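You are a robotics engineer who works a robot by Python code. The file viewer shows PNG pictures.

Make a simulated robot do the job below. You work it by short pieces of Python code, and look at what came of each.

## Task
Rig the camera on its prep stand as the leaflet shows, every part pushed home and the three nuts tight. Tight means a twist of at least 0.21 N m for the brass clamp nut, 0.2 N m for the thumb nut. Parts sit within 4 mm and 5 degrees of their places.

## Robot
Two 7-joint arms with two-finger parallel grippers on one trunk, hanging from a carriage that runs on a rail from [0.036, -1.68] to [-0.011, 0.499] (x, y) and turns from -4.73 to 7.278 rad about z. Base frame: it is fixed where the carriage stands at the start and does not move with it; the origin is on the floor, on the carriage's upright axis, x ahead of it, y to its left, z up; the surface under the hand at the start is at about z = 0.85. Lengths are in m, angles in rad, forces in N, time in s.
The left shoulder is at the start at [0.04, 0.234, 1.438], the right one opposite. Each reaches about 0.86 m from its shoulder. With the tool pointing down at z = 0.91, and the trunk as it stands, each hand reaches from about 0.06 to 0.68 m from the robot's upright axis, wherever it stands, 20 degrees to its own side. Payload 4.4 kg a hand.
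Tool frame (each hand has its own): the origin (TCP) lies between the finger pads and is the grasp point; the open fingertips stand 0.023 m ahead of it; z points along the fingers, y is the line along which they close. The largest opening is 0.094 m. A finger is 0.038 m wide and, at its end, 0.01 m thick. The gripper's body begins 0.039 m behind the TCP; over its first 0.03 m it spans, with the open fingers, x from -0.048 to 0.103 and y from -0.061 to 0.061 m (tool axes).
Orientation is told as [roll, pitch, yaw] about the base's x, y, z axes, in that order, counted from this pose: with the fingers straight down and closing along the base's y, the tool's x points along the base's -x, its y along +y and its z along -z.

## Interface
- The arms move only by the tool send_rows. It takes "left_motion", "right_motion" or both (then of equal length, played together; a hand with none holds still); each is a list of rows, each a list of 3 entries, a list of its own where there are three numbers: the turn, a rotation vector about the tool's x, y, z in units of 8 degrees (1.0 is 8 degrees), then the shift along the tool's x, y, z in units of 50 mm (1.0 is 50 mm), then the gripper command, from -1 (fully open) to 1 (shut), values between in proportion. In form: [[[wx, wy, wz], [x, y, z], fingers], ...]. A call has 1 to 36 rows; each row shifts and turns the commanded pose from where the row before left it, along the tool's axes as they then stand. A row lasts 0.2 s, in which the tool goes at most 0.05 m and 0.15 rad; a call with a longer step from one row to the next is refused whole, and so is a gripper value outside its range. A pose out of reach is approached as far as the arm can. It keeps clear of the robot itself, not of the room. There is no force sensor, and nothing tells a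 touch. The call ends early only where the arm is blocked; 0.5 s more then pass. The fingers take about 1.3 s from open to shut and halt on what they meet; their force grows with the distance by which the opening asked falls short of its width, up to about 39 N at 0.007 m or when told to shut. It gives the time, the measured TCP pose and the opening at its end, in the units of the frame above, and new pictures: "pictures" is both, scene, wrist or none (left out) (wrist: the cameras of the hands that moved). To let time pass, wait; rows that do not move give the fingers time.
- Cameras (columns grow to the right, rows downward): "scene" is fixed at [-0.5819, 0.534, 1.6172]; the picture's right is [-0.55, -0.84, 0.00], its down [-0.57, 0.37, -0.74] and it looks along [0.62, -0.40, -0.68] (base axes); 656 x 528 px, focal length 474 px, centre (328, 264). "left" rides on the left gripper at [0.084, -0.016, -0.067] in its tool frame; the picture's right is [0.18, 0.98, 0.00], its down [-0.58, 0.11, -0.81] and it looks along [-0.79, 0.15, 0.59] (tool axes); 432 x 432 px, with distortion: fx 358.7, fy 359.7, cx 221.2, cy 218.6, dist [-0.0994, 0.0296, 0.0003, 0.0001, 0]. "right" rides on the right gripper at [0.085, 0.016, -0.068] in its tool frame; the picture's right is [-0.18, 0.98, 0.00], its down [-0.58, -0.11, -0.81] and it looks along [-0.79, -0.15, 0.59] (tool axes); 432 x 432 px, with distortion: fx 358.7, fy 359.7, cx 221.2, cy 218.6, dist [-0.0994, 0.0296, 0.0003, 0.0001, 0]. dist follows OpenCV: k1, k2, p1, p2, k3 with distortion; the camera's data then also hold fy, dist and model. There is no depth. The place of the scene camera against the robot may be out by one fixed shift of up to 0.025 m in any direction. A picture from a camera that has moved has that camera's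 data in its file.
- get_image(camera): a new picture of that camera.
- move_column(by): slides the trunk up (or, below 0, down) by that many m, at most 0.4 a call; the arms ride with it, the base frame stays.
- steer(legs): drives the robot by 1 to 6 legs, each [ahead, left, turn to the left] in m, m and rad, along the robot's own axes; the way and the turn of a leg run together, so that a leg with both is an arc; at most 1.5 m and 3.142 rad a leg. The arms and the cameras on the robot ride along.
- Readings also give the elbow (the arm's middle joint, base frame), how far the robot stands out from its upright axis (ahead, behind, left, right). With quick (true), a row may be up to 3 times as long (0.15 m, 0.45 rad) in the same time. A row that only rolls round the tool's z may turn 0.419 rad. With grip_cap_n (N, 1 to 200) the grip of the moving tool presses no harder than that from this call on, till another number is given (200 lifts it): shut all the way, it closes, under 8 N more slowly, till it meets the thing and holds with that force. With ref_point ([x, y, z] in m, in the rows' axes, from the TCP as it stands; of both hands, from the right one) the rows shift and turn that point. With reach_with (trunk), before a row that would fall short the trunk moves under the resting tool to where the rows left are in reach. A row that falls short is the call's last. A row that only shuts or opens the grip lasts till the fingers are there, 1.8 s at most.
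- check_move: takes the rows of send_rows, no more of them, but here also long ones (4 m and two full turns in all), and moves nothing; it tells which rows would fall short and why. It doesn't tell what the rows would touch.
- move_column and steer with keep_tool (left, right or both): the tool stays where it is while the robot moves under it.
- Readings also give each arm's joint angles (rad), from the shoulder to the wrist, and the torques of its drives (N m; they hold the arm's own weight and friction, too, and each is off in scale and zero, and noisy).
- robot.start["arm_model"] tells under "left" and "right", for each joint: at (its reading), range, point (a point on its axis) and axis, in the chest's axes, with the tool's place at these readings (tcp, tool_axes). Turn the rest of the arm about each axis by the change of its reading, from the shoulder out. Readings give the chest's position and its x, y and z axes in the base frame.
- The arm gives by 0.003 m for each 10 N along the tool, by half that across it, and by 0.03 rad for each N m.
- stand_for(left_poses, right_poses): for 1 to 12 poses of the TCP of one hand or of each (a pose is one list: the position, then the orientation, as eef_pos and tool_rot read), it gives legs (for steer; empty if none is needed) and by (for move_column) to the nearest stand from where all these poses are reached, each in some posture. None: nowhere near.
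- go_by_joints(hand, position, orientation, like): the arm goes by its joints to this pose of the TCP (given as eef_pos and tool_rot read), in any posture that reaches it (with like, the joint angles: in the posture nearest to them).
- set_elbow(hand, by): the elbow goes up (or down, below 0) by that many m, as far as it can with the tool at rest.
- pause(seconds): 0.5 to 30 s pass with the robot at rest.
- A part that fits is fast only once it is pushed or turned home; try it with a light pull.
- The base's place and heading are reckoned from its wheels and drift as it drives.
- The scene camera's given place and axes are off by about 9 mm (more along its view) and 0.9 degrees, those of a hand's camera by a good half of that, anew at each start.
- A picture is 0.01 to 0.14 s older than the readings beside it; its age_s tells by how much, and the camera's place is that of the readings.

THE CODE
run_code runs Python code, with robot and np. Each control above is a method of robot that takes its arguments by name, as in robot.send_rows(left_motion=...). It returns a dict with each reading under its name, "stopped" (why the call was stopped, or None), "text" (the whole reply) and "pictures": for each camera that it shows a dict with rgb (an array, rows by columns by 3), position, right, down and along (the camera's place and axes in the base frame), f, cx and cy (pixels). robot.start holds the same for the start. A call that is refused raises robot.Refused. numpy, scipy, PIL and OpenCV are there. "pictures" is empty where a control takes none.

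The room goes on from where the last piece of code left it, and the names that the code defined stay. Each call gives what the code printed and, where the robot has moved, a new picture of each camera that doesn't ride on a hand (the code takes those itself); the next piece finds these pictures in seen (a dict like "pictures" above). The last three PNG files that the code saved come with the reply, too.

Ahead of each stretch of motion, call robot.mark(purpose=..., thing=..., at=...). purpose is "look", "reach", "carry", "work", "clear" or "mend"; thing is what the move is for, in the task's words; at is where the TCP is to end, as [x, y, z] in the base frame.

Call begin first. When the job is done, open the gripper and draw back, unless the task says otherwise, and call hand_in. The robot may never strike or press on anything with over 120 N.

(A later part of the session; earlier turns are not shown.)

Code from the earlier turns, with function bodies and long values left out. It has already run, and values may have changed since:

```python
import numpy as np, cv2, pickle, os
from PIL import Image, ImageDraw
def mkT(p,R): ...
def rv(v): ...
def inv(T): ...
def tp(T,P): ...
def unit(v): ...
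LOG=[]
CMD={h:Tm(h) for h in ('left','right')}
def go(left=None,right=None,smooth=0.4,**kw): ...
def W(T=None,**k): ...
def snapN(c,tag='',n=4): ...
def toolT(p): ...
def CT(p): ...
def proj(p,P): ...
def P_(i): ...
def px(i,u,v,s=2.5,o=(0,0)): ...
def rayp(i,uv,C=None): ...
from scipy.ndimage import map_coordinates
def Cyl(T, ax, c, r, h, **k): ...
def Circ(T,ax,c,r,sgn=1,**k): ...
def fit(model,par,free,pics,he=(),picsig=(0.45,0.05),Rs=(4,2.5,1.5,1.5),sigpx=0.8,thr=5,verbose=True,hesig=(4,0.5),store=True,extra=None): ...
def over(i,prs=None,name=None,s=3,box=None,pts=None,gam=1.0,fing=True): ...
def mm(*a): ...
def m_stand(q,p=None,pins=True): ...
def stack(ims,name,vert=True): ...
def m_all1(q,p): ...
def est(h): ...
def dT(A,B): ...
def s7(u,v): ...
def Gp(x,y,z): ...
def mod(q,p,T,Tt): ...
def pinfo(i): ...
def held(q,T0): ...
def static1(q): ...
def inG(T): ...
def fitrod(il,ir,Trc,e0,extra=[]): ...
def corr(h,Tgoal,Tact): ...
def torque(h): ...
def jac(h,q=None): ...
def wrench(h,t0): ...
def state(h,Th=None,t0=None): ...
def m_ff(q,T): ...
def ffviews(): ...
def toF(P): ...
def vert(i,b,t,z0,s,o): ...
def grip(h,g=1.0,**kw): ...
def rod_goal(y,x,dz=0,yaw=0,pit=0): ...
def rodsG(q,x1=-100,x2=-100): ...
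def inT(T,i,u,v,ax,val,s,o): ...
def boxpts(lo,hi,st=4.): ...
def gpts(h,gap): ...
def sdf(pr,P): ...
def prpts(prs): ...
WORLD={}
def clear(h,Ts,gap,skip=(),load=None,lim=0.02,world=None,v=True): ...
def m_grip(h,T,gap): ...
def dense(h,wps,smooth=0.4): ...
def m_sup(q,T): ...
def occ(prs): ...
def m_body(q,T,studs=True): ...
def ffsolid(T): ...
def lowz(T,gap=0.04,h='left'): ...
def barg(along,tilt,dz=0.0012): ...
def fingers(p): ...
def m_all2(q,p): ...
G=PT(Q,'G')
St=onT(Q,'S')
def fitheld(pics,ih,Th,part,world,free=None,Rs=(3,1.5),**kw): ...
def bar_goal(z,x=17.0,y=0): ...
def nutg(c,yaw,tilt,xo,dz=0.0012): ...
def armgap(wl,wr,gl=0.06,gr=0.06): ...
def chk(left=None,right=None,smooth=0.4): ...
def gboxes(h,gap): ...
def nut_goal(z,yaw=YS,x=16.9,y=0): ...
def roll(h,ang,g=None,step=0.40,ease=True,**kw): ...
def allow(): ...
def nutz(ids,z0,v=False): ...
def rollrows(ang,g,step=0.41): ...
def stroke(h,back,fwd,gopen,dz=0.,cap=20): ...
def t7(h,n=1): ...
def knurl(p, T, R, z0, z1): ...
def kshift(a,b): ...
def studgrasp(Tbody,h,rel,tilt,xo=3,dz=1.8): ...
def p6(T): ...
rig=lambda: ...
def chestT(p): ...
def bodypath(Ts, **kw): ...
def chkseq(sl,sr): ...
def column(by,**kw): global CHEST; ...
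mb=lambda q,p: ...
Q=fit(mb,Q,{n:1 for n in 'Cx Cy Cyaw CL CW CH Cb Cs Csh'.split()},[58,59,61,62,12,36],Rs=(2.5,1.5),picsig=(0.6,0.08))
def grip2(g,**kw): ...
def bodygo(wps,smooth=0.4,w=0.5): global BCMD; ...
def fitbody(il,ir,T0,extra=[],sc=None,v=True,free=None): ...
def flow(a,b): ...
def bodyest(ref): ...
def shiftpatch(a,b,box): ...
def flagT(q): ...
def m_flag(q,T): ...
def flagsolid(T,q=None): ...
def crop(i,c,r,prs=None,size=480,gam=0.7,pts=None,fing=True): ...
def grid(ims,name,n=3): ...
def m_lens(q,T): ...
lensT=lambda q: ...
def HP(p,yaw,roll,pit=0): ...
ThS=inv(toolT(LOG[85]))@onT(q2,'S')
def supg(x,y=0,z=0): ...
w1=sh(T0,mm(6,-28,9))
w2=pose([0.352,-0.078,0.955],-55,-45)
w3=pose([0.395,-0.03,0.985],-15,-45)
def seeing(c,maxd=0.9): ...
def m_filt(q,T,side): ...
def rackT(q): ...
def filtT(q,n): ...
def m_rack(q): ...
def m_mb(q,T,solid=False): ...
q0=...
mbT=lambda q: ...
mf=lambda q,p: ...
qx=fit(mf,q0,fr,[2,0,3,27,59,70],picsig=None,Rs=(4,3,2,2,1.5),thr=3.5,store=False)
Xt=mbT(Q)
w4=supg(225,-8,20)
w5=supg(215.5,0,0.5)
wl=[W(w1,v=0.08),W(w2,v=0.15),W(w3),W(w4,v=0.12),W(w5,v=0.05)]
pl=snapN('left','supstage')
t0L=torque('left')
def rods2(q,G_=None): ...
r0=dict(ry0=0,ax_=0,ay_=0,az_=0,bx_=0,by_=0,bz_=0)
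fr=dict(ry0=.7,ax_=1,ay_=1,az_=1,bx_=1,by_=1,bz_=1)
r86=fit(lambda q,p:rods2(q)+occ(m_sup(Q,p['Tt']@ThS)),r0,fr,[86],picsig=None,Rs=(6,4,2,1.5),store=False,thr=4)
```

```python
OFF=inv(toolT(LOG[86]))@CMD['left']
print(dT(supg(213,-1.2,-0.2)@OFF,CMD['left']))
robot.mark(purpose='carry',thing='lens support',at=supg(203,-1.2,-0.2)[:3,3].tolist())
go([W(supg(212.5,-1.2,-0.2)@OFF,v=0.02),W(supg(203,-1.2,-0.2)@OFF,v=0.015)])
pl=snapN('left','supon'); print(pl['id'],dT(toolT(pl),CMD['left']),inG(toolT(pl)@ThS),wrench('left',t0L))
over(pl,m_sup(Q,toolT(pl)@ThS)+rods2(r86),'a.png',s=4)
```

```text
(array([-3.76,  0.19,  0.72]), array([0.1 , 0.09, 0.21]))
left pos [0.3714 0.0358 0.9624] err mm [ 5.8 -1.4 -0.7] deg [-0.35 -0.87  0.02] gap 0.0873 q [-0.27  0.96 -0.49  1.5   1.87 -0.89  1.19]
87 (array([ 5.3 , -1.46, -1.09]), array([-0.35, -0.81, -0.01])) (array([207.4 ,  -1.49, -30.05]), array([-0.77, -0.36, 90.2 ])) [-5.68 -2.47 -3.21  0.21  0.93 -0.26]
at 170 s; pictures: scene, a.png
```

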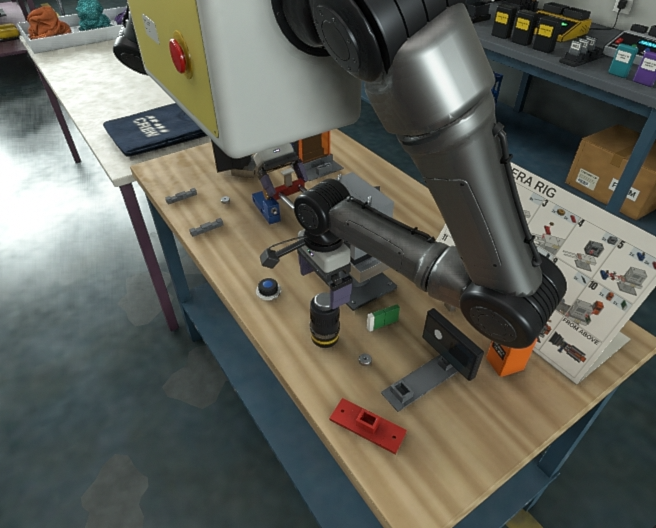

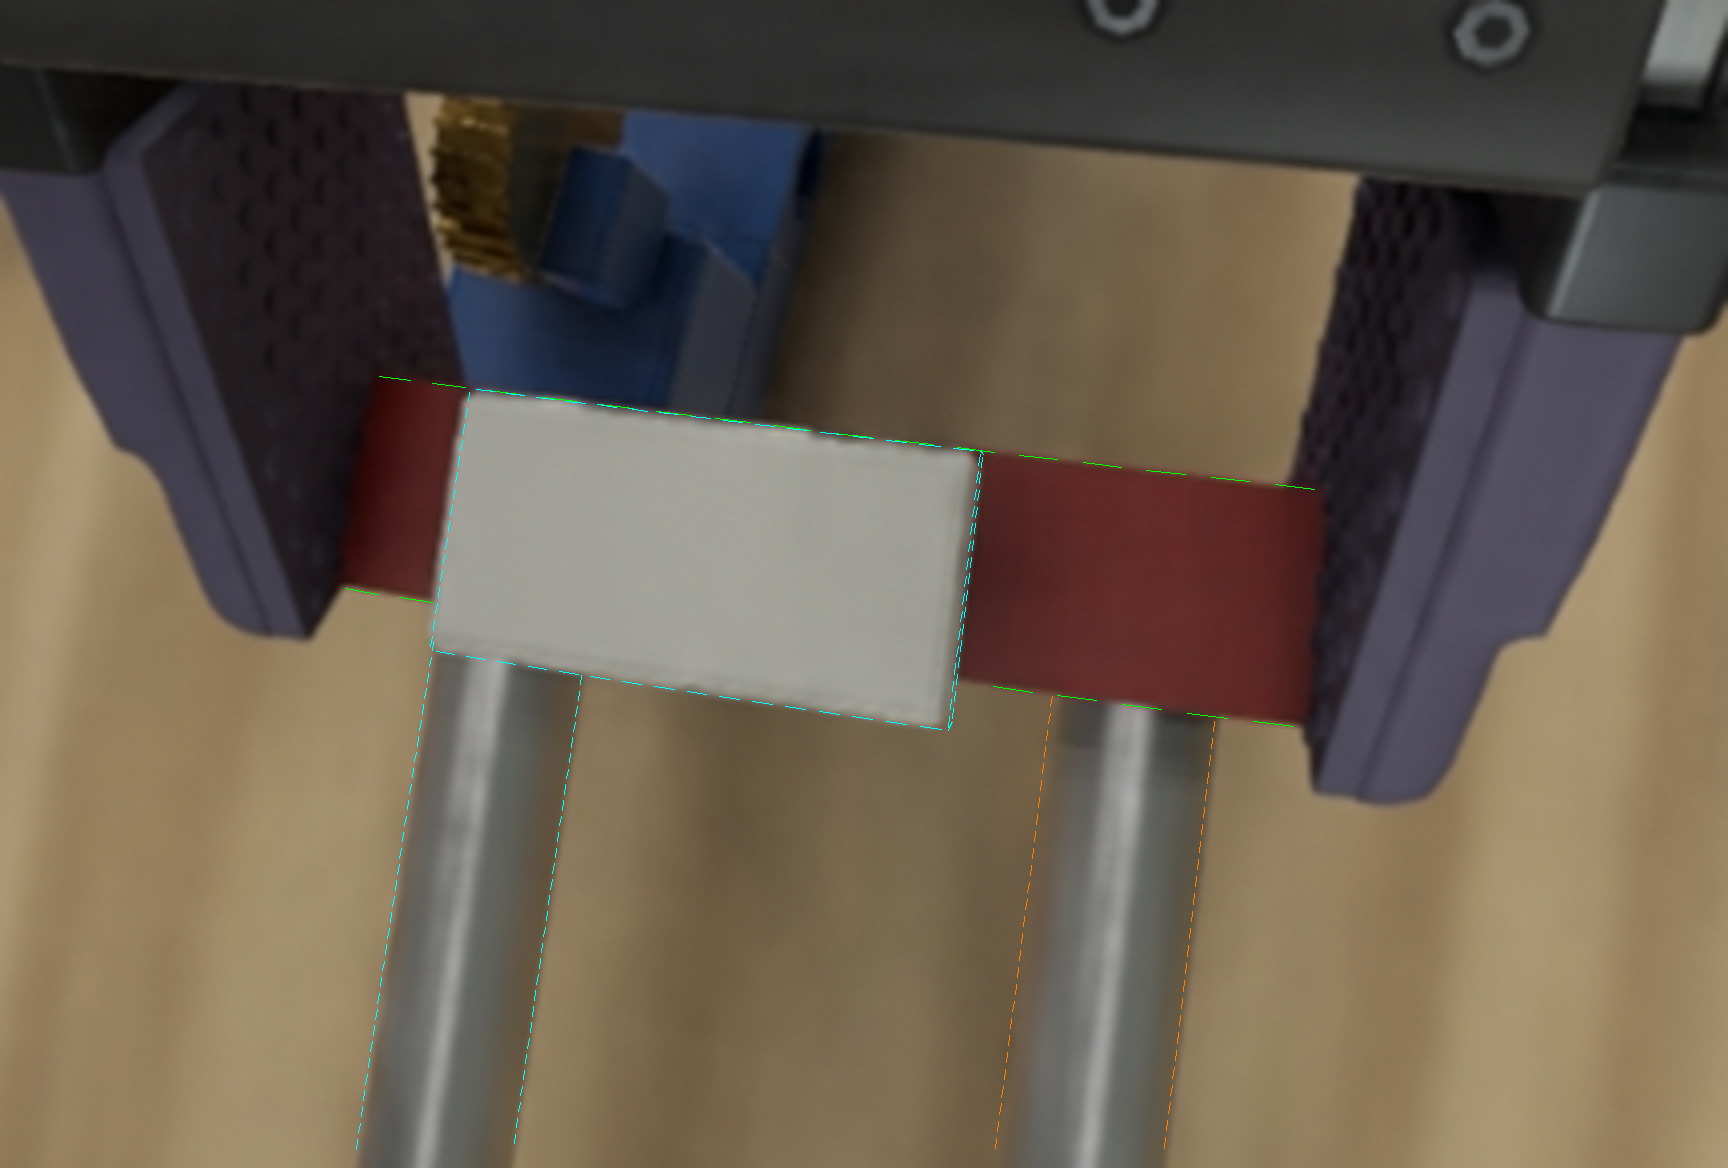

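```python
def rodprof(i,xs,Tsup):
    """lateral profile across the rods, in the support frame, at distances xs ahead of its face"""
    p=P_(i); out=[]
    ys=np.arange(-45,45,0.1)
    for x in xs:
        P=tp(Tsup,np.c_[ys,np.full(len(ys),10+x),np.full(len(ys),12.2)]*1e-3); uv=proj(p,P)
        out.append(np.stack([map_coordinates(p['rgb'][...,c].astype(float),[uv[:,1],uv[:,0]],order=1) for c in range(3)],1))
    return np.array(out)
ims=[]
for i,x0 in((86,9.4),(87,0)):
    a=rodprof(i,np.arange(x0+2,x0+32,0.1),toolT(LOG[i])@ThS); I=Image.fromarray(a.astype(np.uint8)).resize((1800,600)); D=ImageDraw.Draw(I)
    for y in(-37.5,-22.5,22.5,37.5): D.line([(y+45)*20,0,(y+45)*20,600],fill='#00ff00')
    ims.append(I)
stack(ims,'a.png')
r87=fit(lambda q,p:rods2(q)+occ(m_sup(Q,p['Tt']@ThS)),r86,dict(ry0=.7,ay_=1,by_=1),[87],picsig=None,Rs=(3,2,1.5),store=False,thr=4)
ps=snapN('scene','supon',8); crop(ps,Gp(200,0,-18),0.07,m_sup(Q,toolT(LOG[87])@ThS)+rods2(r86),size=1000,gam=0.8).save('b.png')
```

```text
ry0=-0.73(0.34) ay_=-0.17(0.41) by_=-1.47(0.39)
 pic 87 n 94 med 0.15 dpose mm [0. 0. 0.] deg [0. 0. 0.]
at 170 s; pictures: a.png, b.png
```

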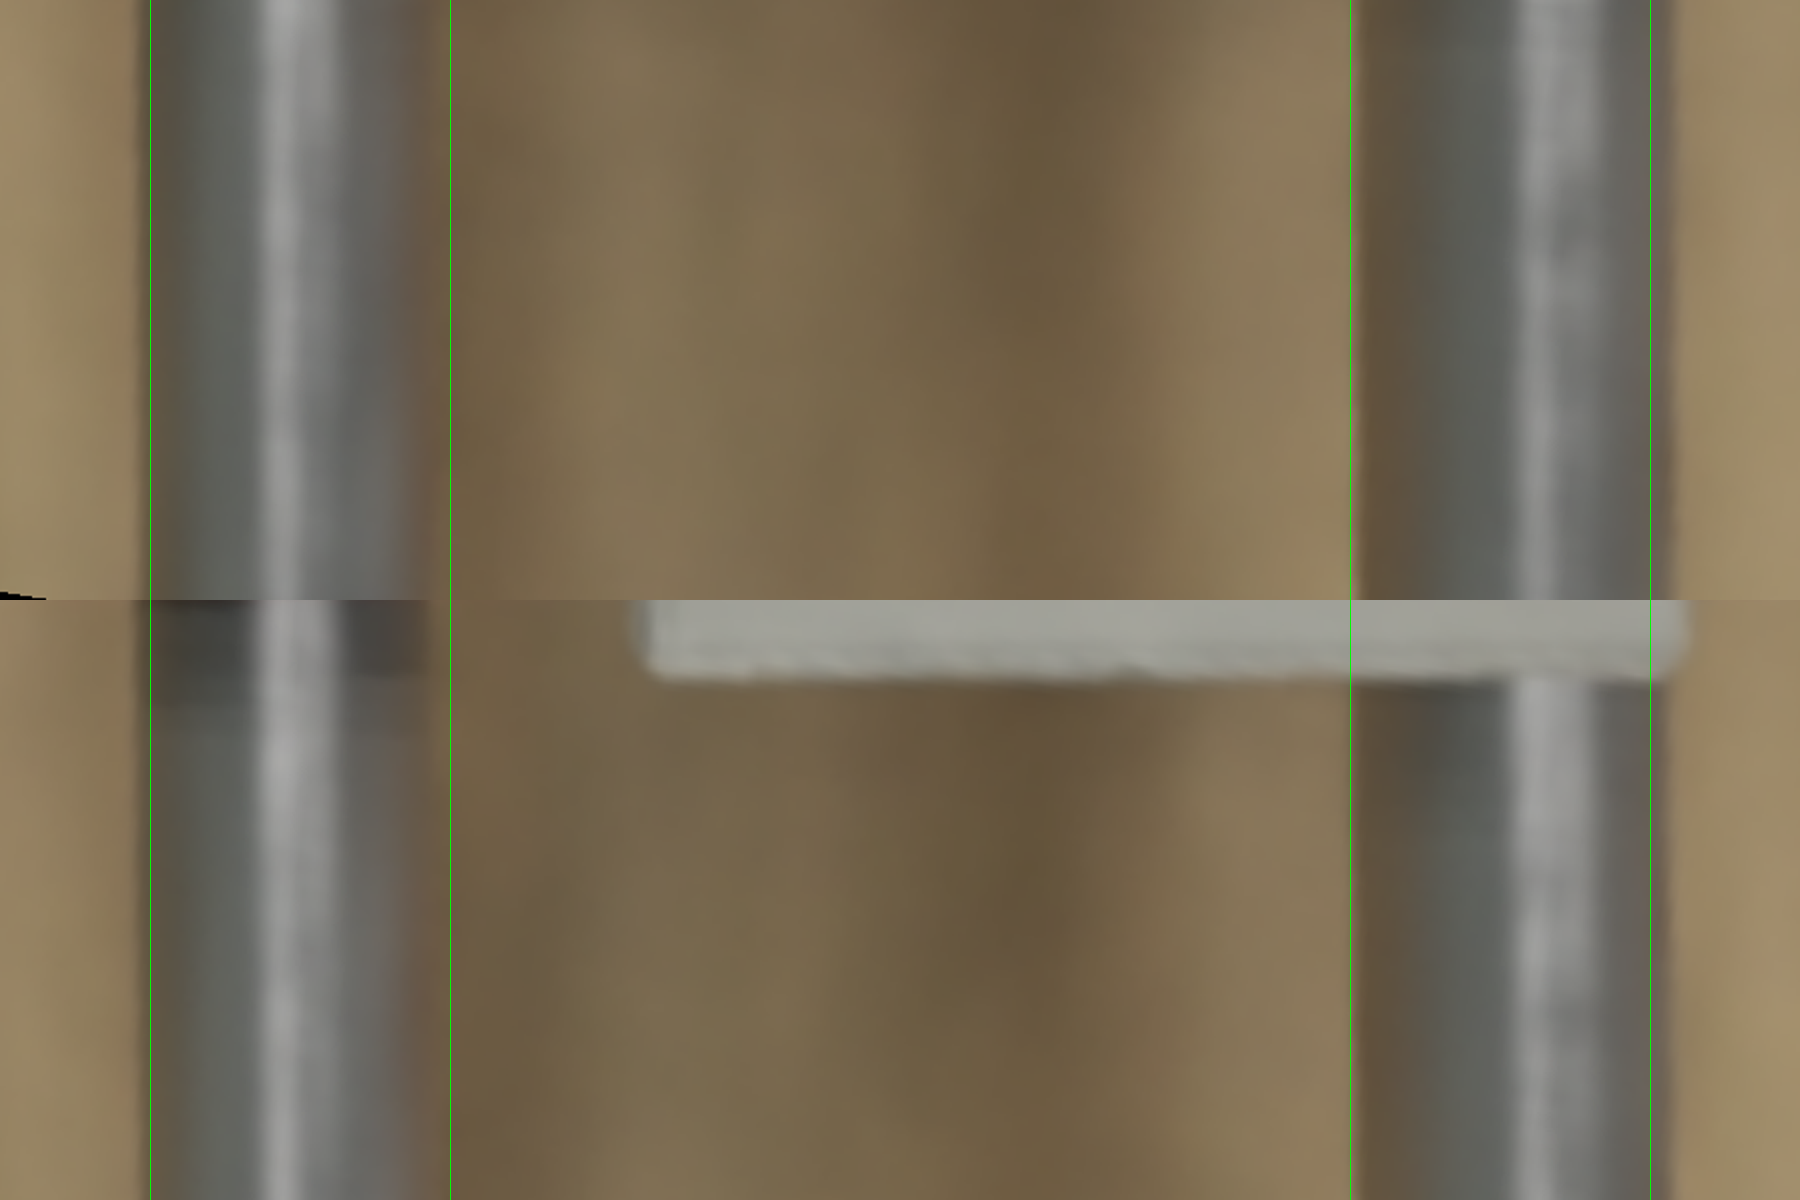

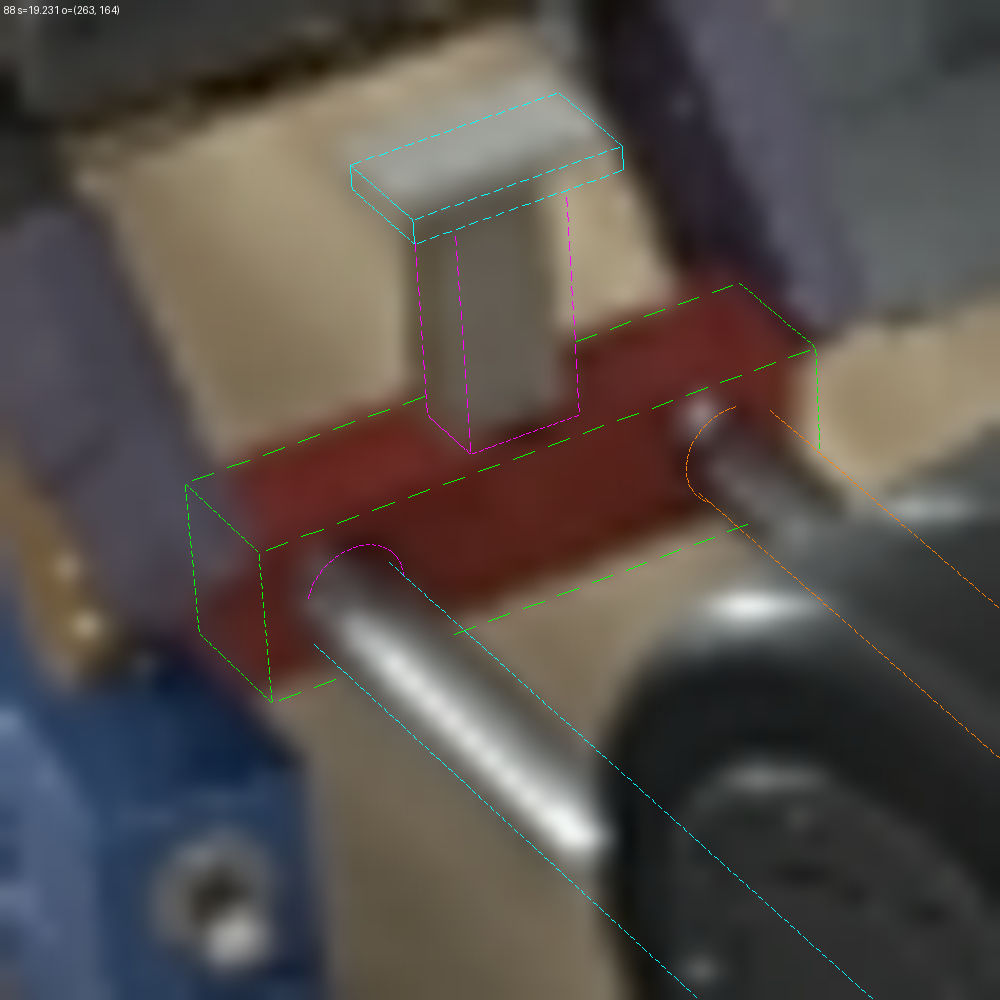

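```python
def tangent_planes(i,uvs,s=4,o=(0,140)):
    out=[]
    for uv in uvs:
        O,d=rayp(i,px(i,*uv,s,o)); Og=tp(inv(G),O)*1e3; dg=G[:3,:3].T@d
        t=(-17.8-Og[2])/dg[2]; out.append((Og,dg,Og+t*dg))
    return out
def prof(i,xs,z=-17.8,y0=-50,y1=-10):
    p=P_(i); ys=np.arange(y0,y1,0.05); out=[]
    for x in xs:
        uv=proj(p,tp(G,np.c_[np.full(len(ys),x),ys,np.full(len(ys),z)]*1e-3))
        out.append(np.stack([map_coordinates(p['rgb'][...,c].astype(float),[uv[:,1],uv[:,0]],order=1) for c in range(3)],1))
    return np.array(out)
ims=[]
for i in(82,85,86,87,56,58):
    a=prof(i,np.arange(130,205,0.1),y0=-46,y1=-14); I=Image.fromarray((255*(a/255)**0.7).astype(np.uint8)); D=ImageDraw.Draw(I)
    c=tp(inv(G),CT(LOG[i])[:3,3])*1e3; dy=-30-c[1]; dz=-17.8-c[2]; a0=np.arctan2(dy,-dz); da=np.arcsin(7.5/np.hypot(dy,dz))
    for s in(-1,1): y=c[1]+np.tan(a0+s*da)*(-dz); D.line([(y+46)*20,0,(y+46)*20,750],fill='#00ff00')
    D.text((3,3),f'{i} cam {np.round(c,1)}'); ims.append(I)
grid(ims,'a.png')
```

```text
at 170 s; pictures: a.png
```

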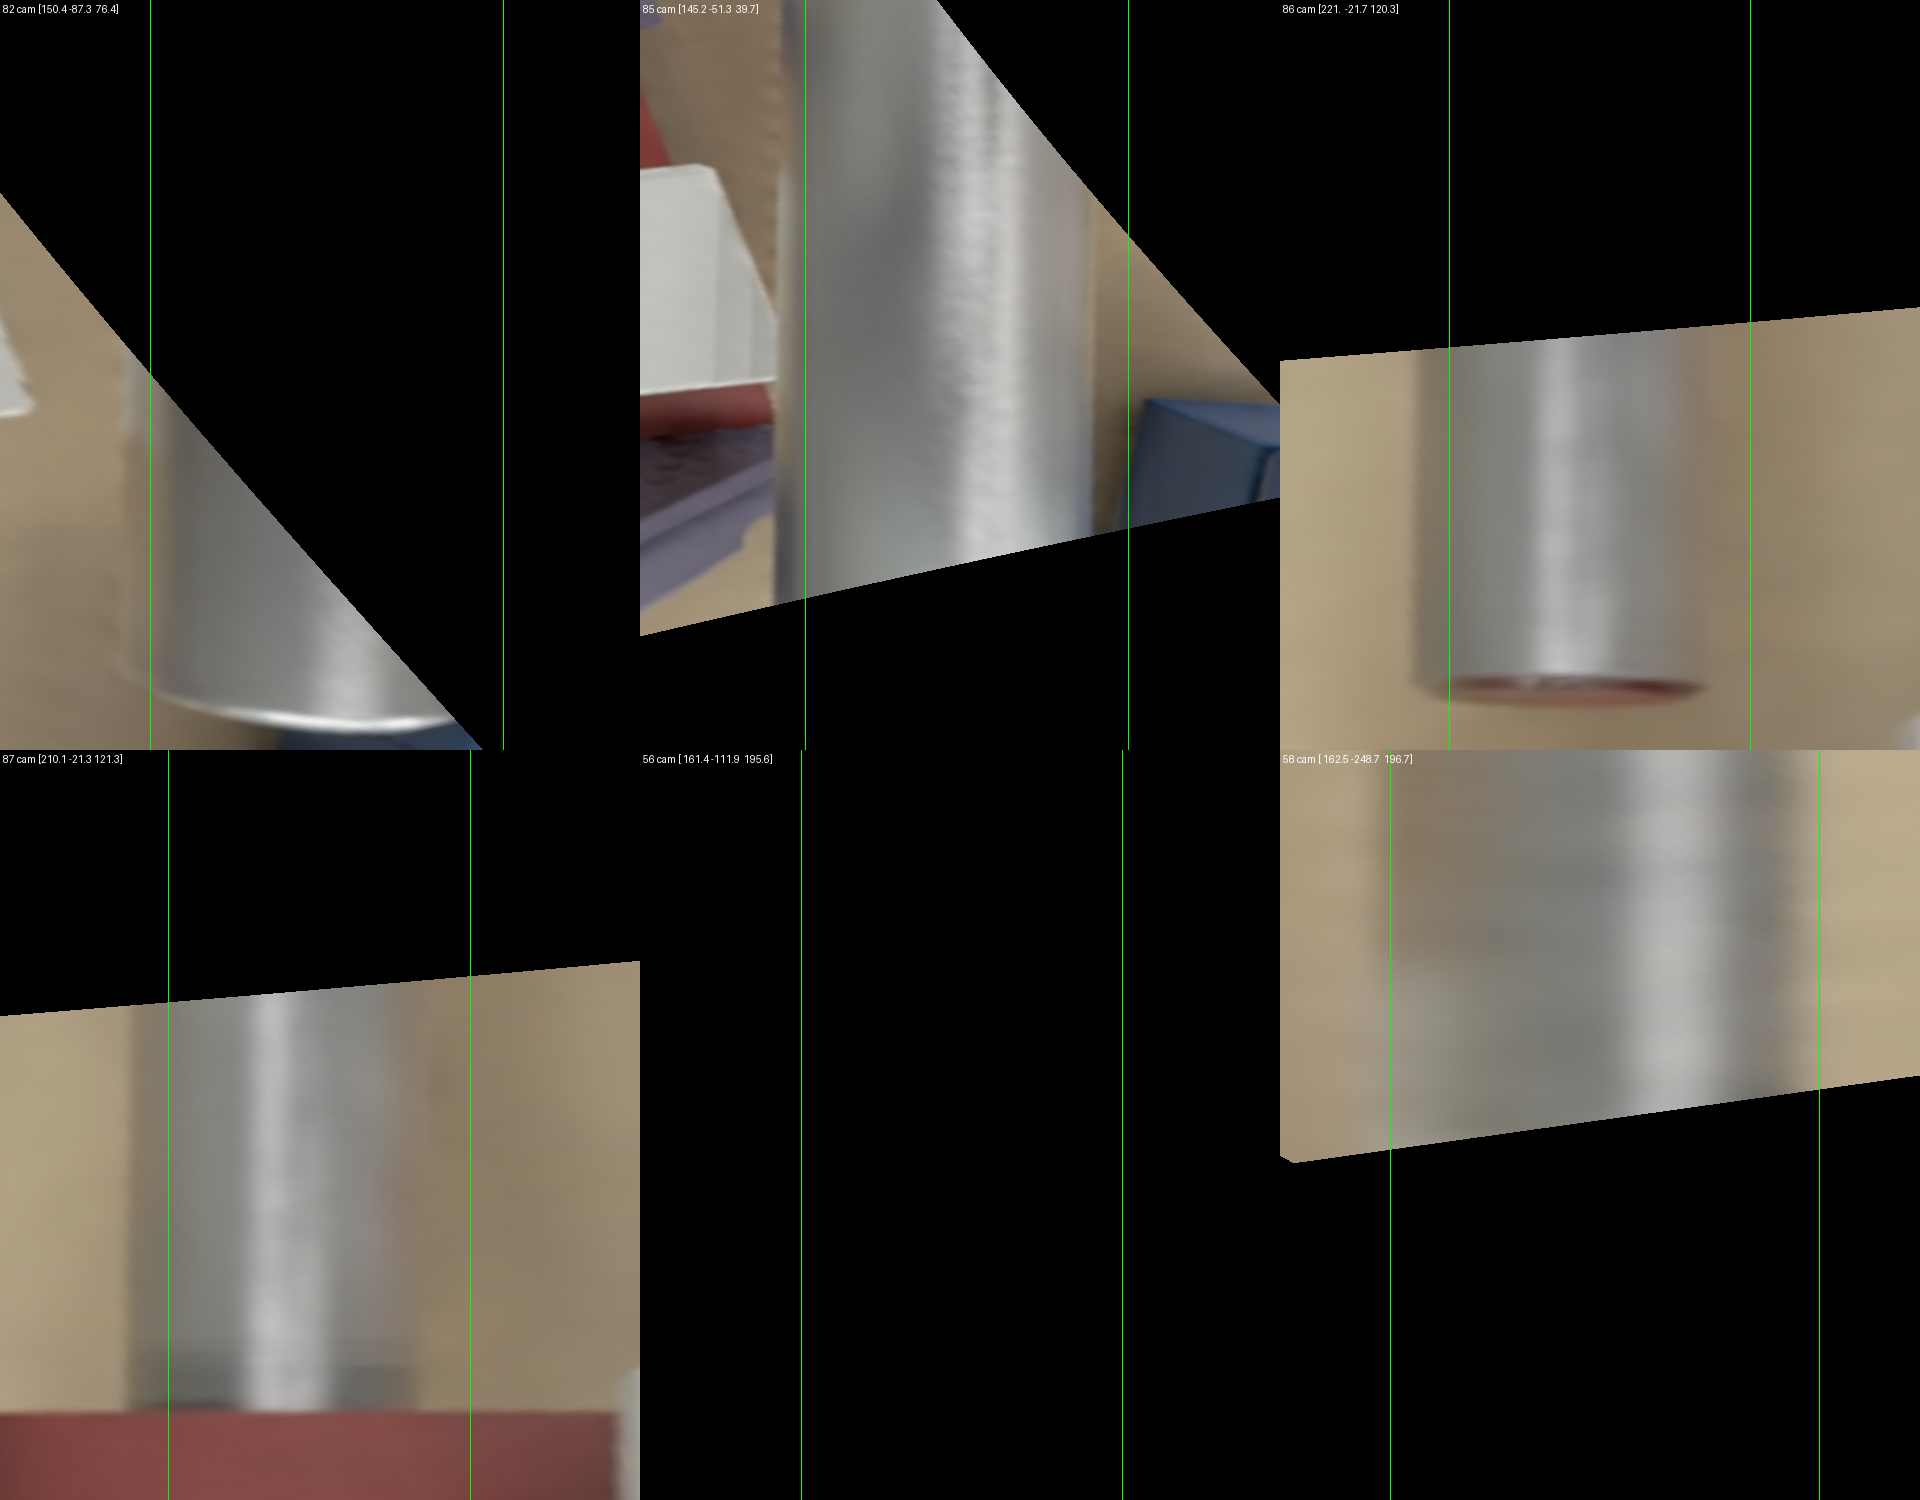

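```python
go([W(supg(203,-1.4,1.2)@OFF,t=0.4),W(supg(200,-1.4,1.2)@OFF,v=0.01)])
pl=snapN('left','supon2'); print(pl['id'],dT(toolT(pl),CMD['left']),inG(toolT(pl)@ThS),wrench('left',t0L))
over(pl,m_sup(Q,toolT(pl)@ThS)+rods2(r86),'a.png',s=4)
```

```text
left pos [0.3711 0.0362 0.9628] err mm [ 8.5 -0.8 -1.7] deg [-0.46 -1.56  0.19] gap 0.0873 q [-0.27  0.96 -0.5   1.51  1.85 -0.88  1.21]
89 (array([ 7.61, -0.55, -2.15]), array([-0.45, -1.49,  0.18])) (array([207.08,  -0.95, -29.87]), array([-1.39, -0.79, 90.39])) [-12.59   3.86   9.89  -0.18   0.08   0.2 ]
at 171 s; pictures: scene, a.png
```

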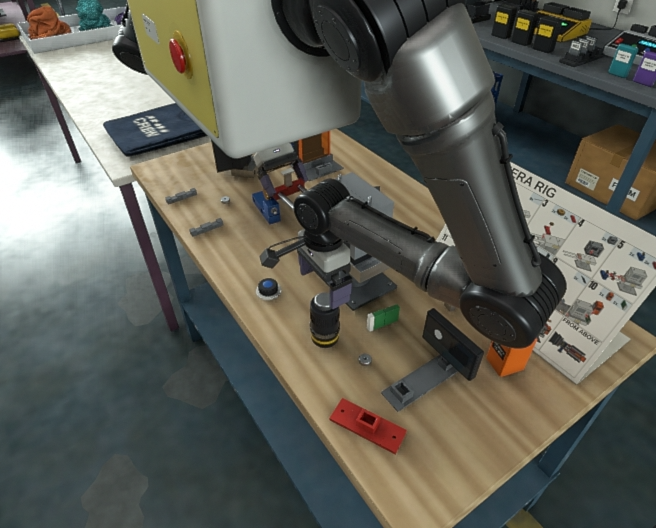

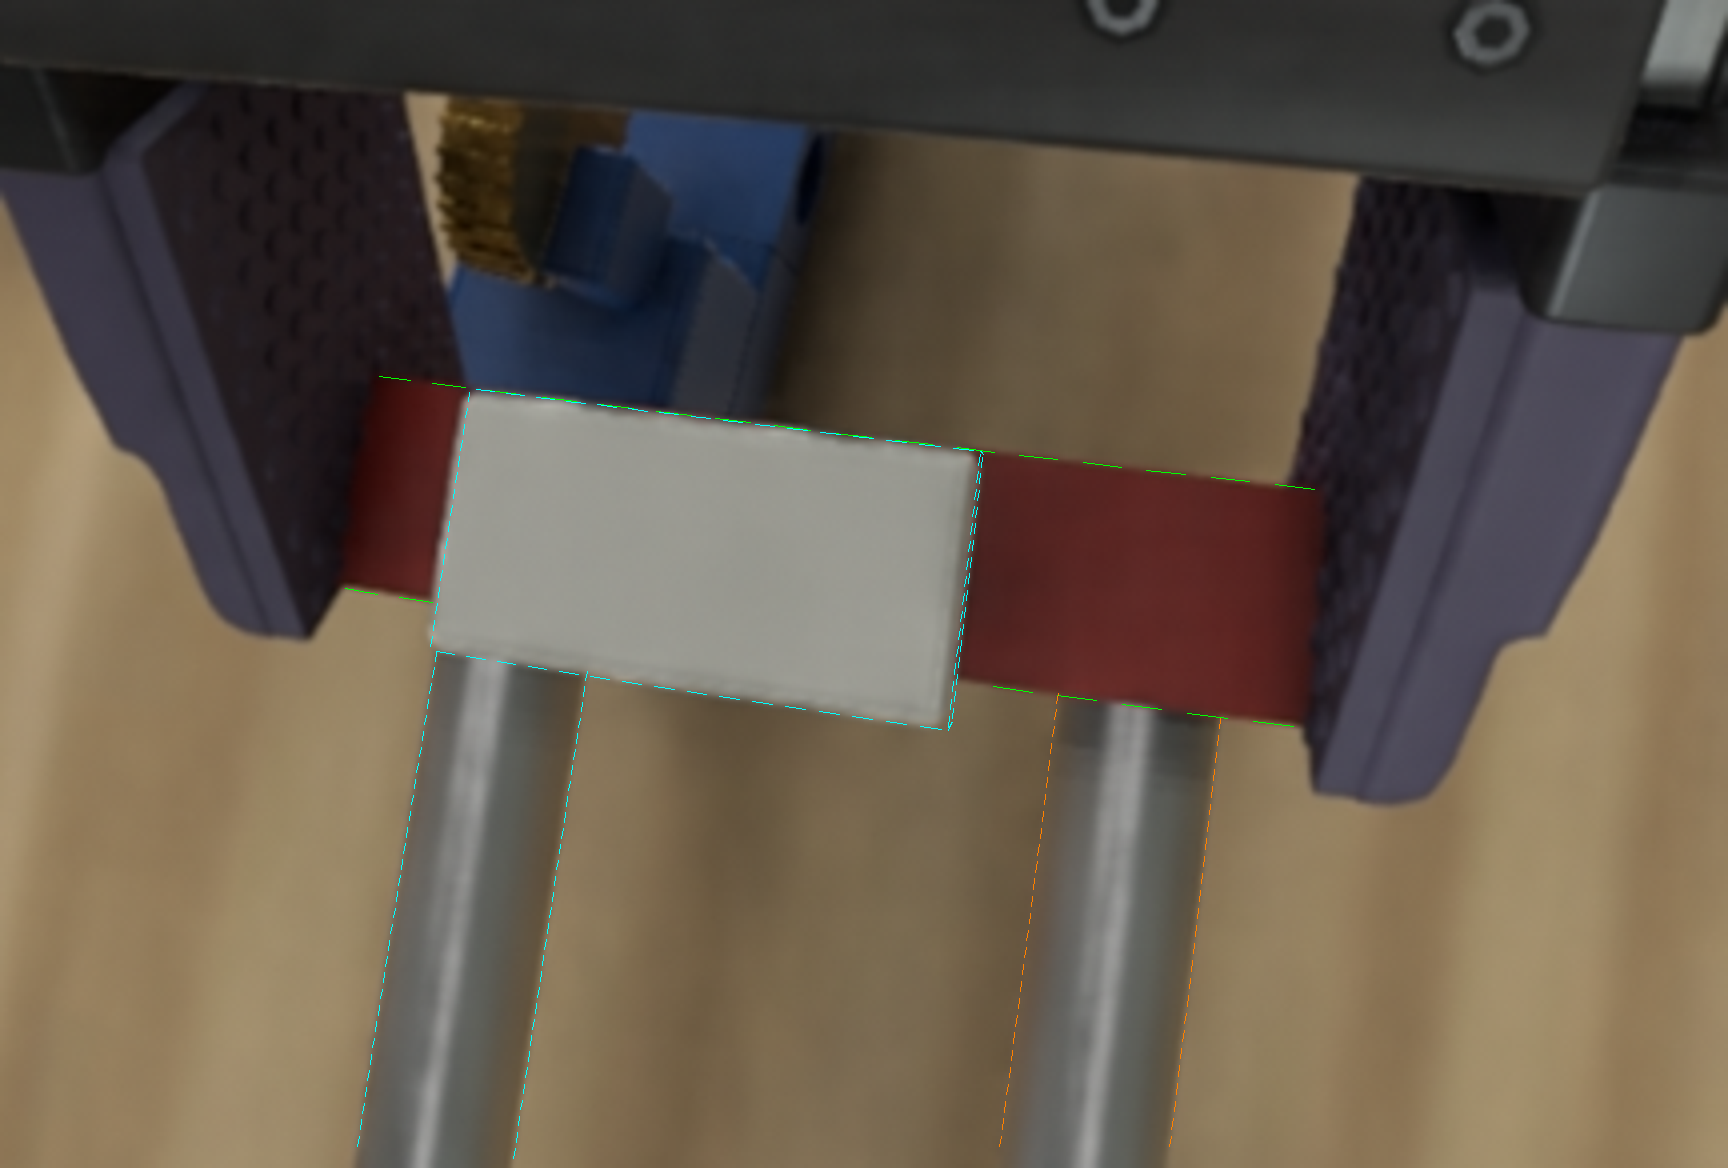

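```python
def rods3(q):
    o=rods2(q); return [dict(o[0],skip=('lo',)),dict(o[2],skip=('lo',))]
for ids in ([27],[36],[57],[59],[57,59],[57,59,58],[57,59,58,86,85,82]):
    print(ids); r=fit(lambda q,p:rods3(q)+occ(m_stand(Q))+(occ(m_sup(Q,p['Tt']@ThS)) if p['id'] in(85,86) else []),{**r0,'by_':-1},dict(ry0=.7,ay_=2,az_=2,by_=2,bz_=2),ids,picsig=(0.5,0.06) if len(ids)>1 else None,Rs=(3,2,1.5),store=False,thr=4)
grid([crop(i,Gp(190,0,-18),0.055,rods3(r0),size=900) for i in(57,59,27,58)],'a.png',2)
grid([crop(i,tp(St,mm(0,0,12)),0.055,None,size=640,gam=0.5) for i in(26,28,29,82,12,62)],'b.png')
print(seeing(tp(St,mm(0,0,12)),0.35))
```

```text
[27]
ry0=-0.18(0.28) ay_=-0.39(0.62) az_=-1.26(0.78) by_=-1.79(0.73) bz_=-1.24(0.87)
 pic 27 n 452 med 0.09 dpose mm [0. 0. 0.] deg [0. 0. 0.]
[36]
ry0=-0.12(0.50) ay_=-0.58(0.86) az_=-1.03(1.18) by_=-1.49(0.97) bz_=-0.90(1.04)
 pic 36 n 374 med 0.18 dpose mm [0. 0. 0.] deg [0. 0. 0.]
[57]
ry0=0.06(0.50) ay_=-0.50(0.87) az_=-0.46(1.16) by_=-1.23(0.94) bz_=-0.73(0.93)
 pic 57 n 393 med 0.25 dpose mm [0. 0. 0.] deg [0. 0. 0.]
[59]
ry0=-0.31(0.54) ay_=0.00(2.00) az_=0.00(2.00) by_=-2.29(0.87) bz_=0.72(1.31)
 pic 59 n 203 med 0.15 dpose mm [0. 0. 0.] deg [0. 0. 0.]
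[57, 59]
ry0=-0.04(0.50) ay_=-0.54(0.91) az_=-0.34(1.22) by_=-1.50(0.75) bz_=-0.71(0.84)
 pic 57 n 396 med 0.24 dpose mm [ 0.01 -0.08  0.12] deg [-0.   -0.01 -0.01]
 pic 59 n 199 med 0.15 dpose mm [-0.01  0.11  0.01] deg [ 0.   -0.    0.01]
[57, 59, 58]
ry0=-0.23(0.43) ay_=-0.31(0.72) az_=-0.58(0.63) by_=-1.24(0.59) bz_=-0.87(0.56)
 pic 57 n 394 med 0.24 dpose mm [ 0.   -0.09  0.09] deg [-0.   -0.01 -0.  ]
 pic 59 n 201 med 0.16 dpose mm [-0.01  0.09 -0.01] deg [0.   0.   0.01]
 pic 58 n 307 med 0.16 dpose mm [-0.    0.12  0.45] deg [ 0.02  0.   -0.01]
[57, 59, 58, 86, 85, 82]
ry0=-0.16(0.34) ay_=0.07(0.44) az_=-1.01(0.48) by_=-1.31(0.38) bz_=-0.79(0.40)
 pic 57 n 392 med 0.27 dpose mm [-0.01 -0.    0.09] deg [-0.   -0.01  0.  ]
 pic 59 n 201 med 0.15 dpose mm [-0.01  0.11 -0.01] deg [0.   0.   0.01]
 pic 58 n 307 med 0.15 dpose mm [0.   0.22 0.42] deg [ 0.02  0.01 -0.01]
 pic 86 n 158 med 0.17 dpose mm [0.41 0.56 0.3 ] deg [0.01 0.   0.01]
 pic 85 n 23 med 0.2 dpose mm [ 0.01 -0.62 -0.14] deg [ 0.01  0.   -0.01]
 pic 82 n 32 med 0.29 dpose mm [-0.18 -0.11 -0.11] deg [-0. -0.  0.]
[(14, 0.22), (16, 0.21), (18, 0.2), (22, 0.24), (26, 0.28), (28, 0.25), (29, 0.32), (31, 0.31), (33, 0.31), (55, 0.29), (82, 0.18), (85, 0.14), (86, 0.23), (87, 0.23), (89, 0.23)]
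at 171 s; pictures: a.png, b.png
```

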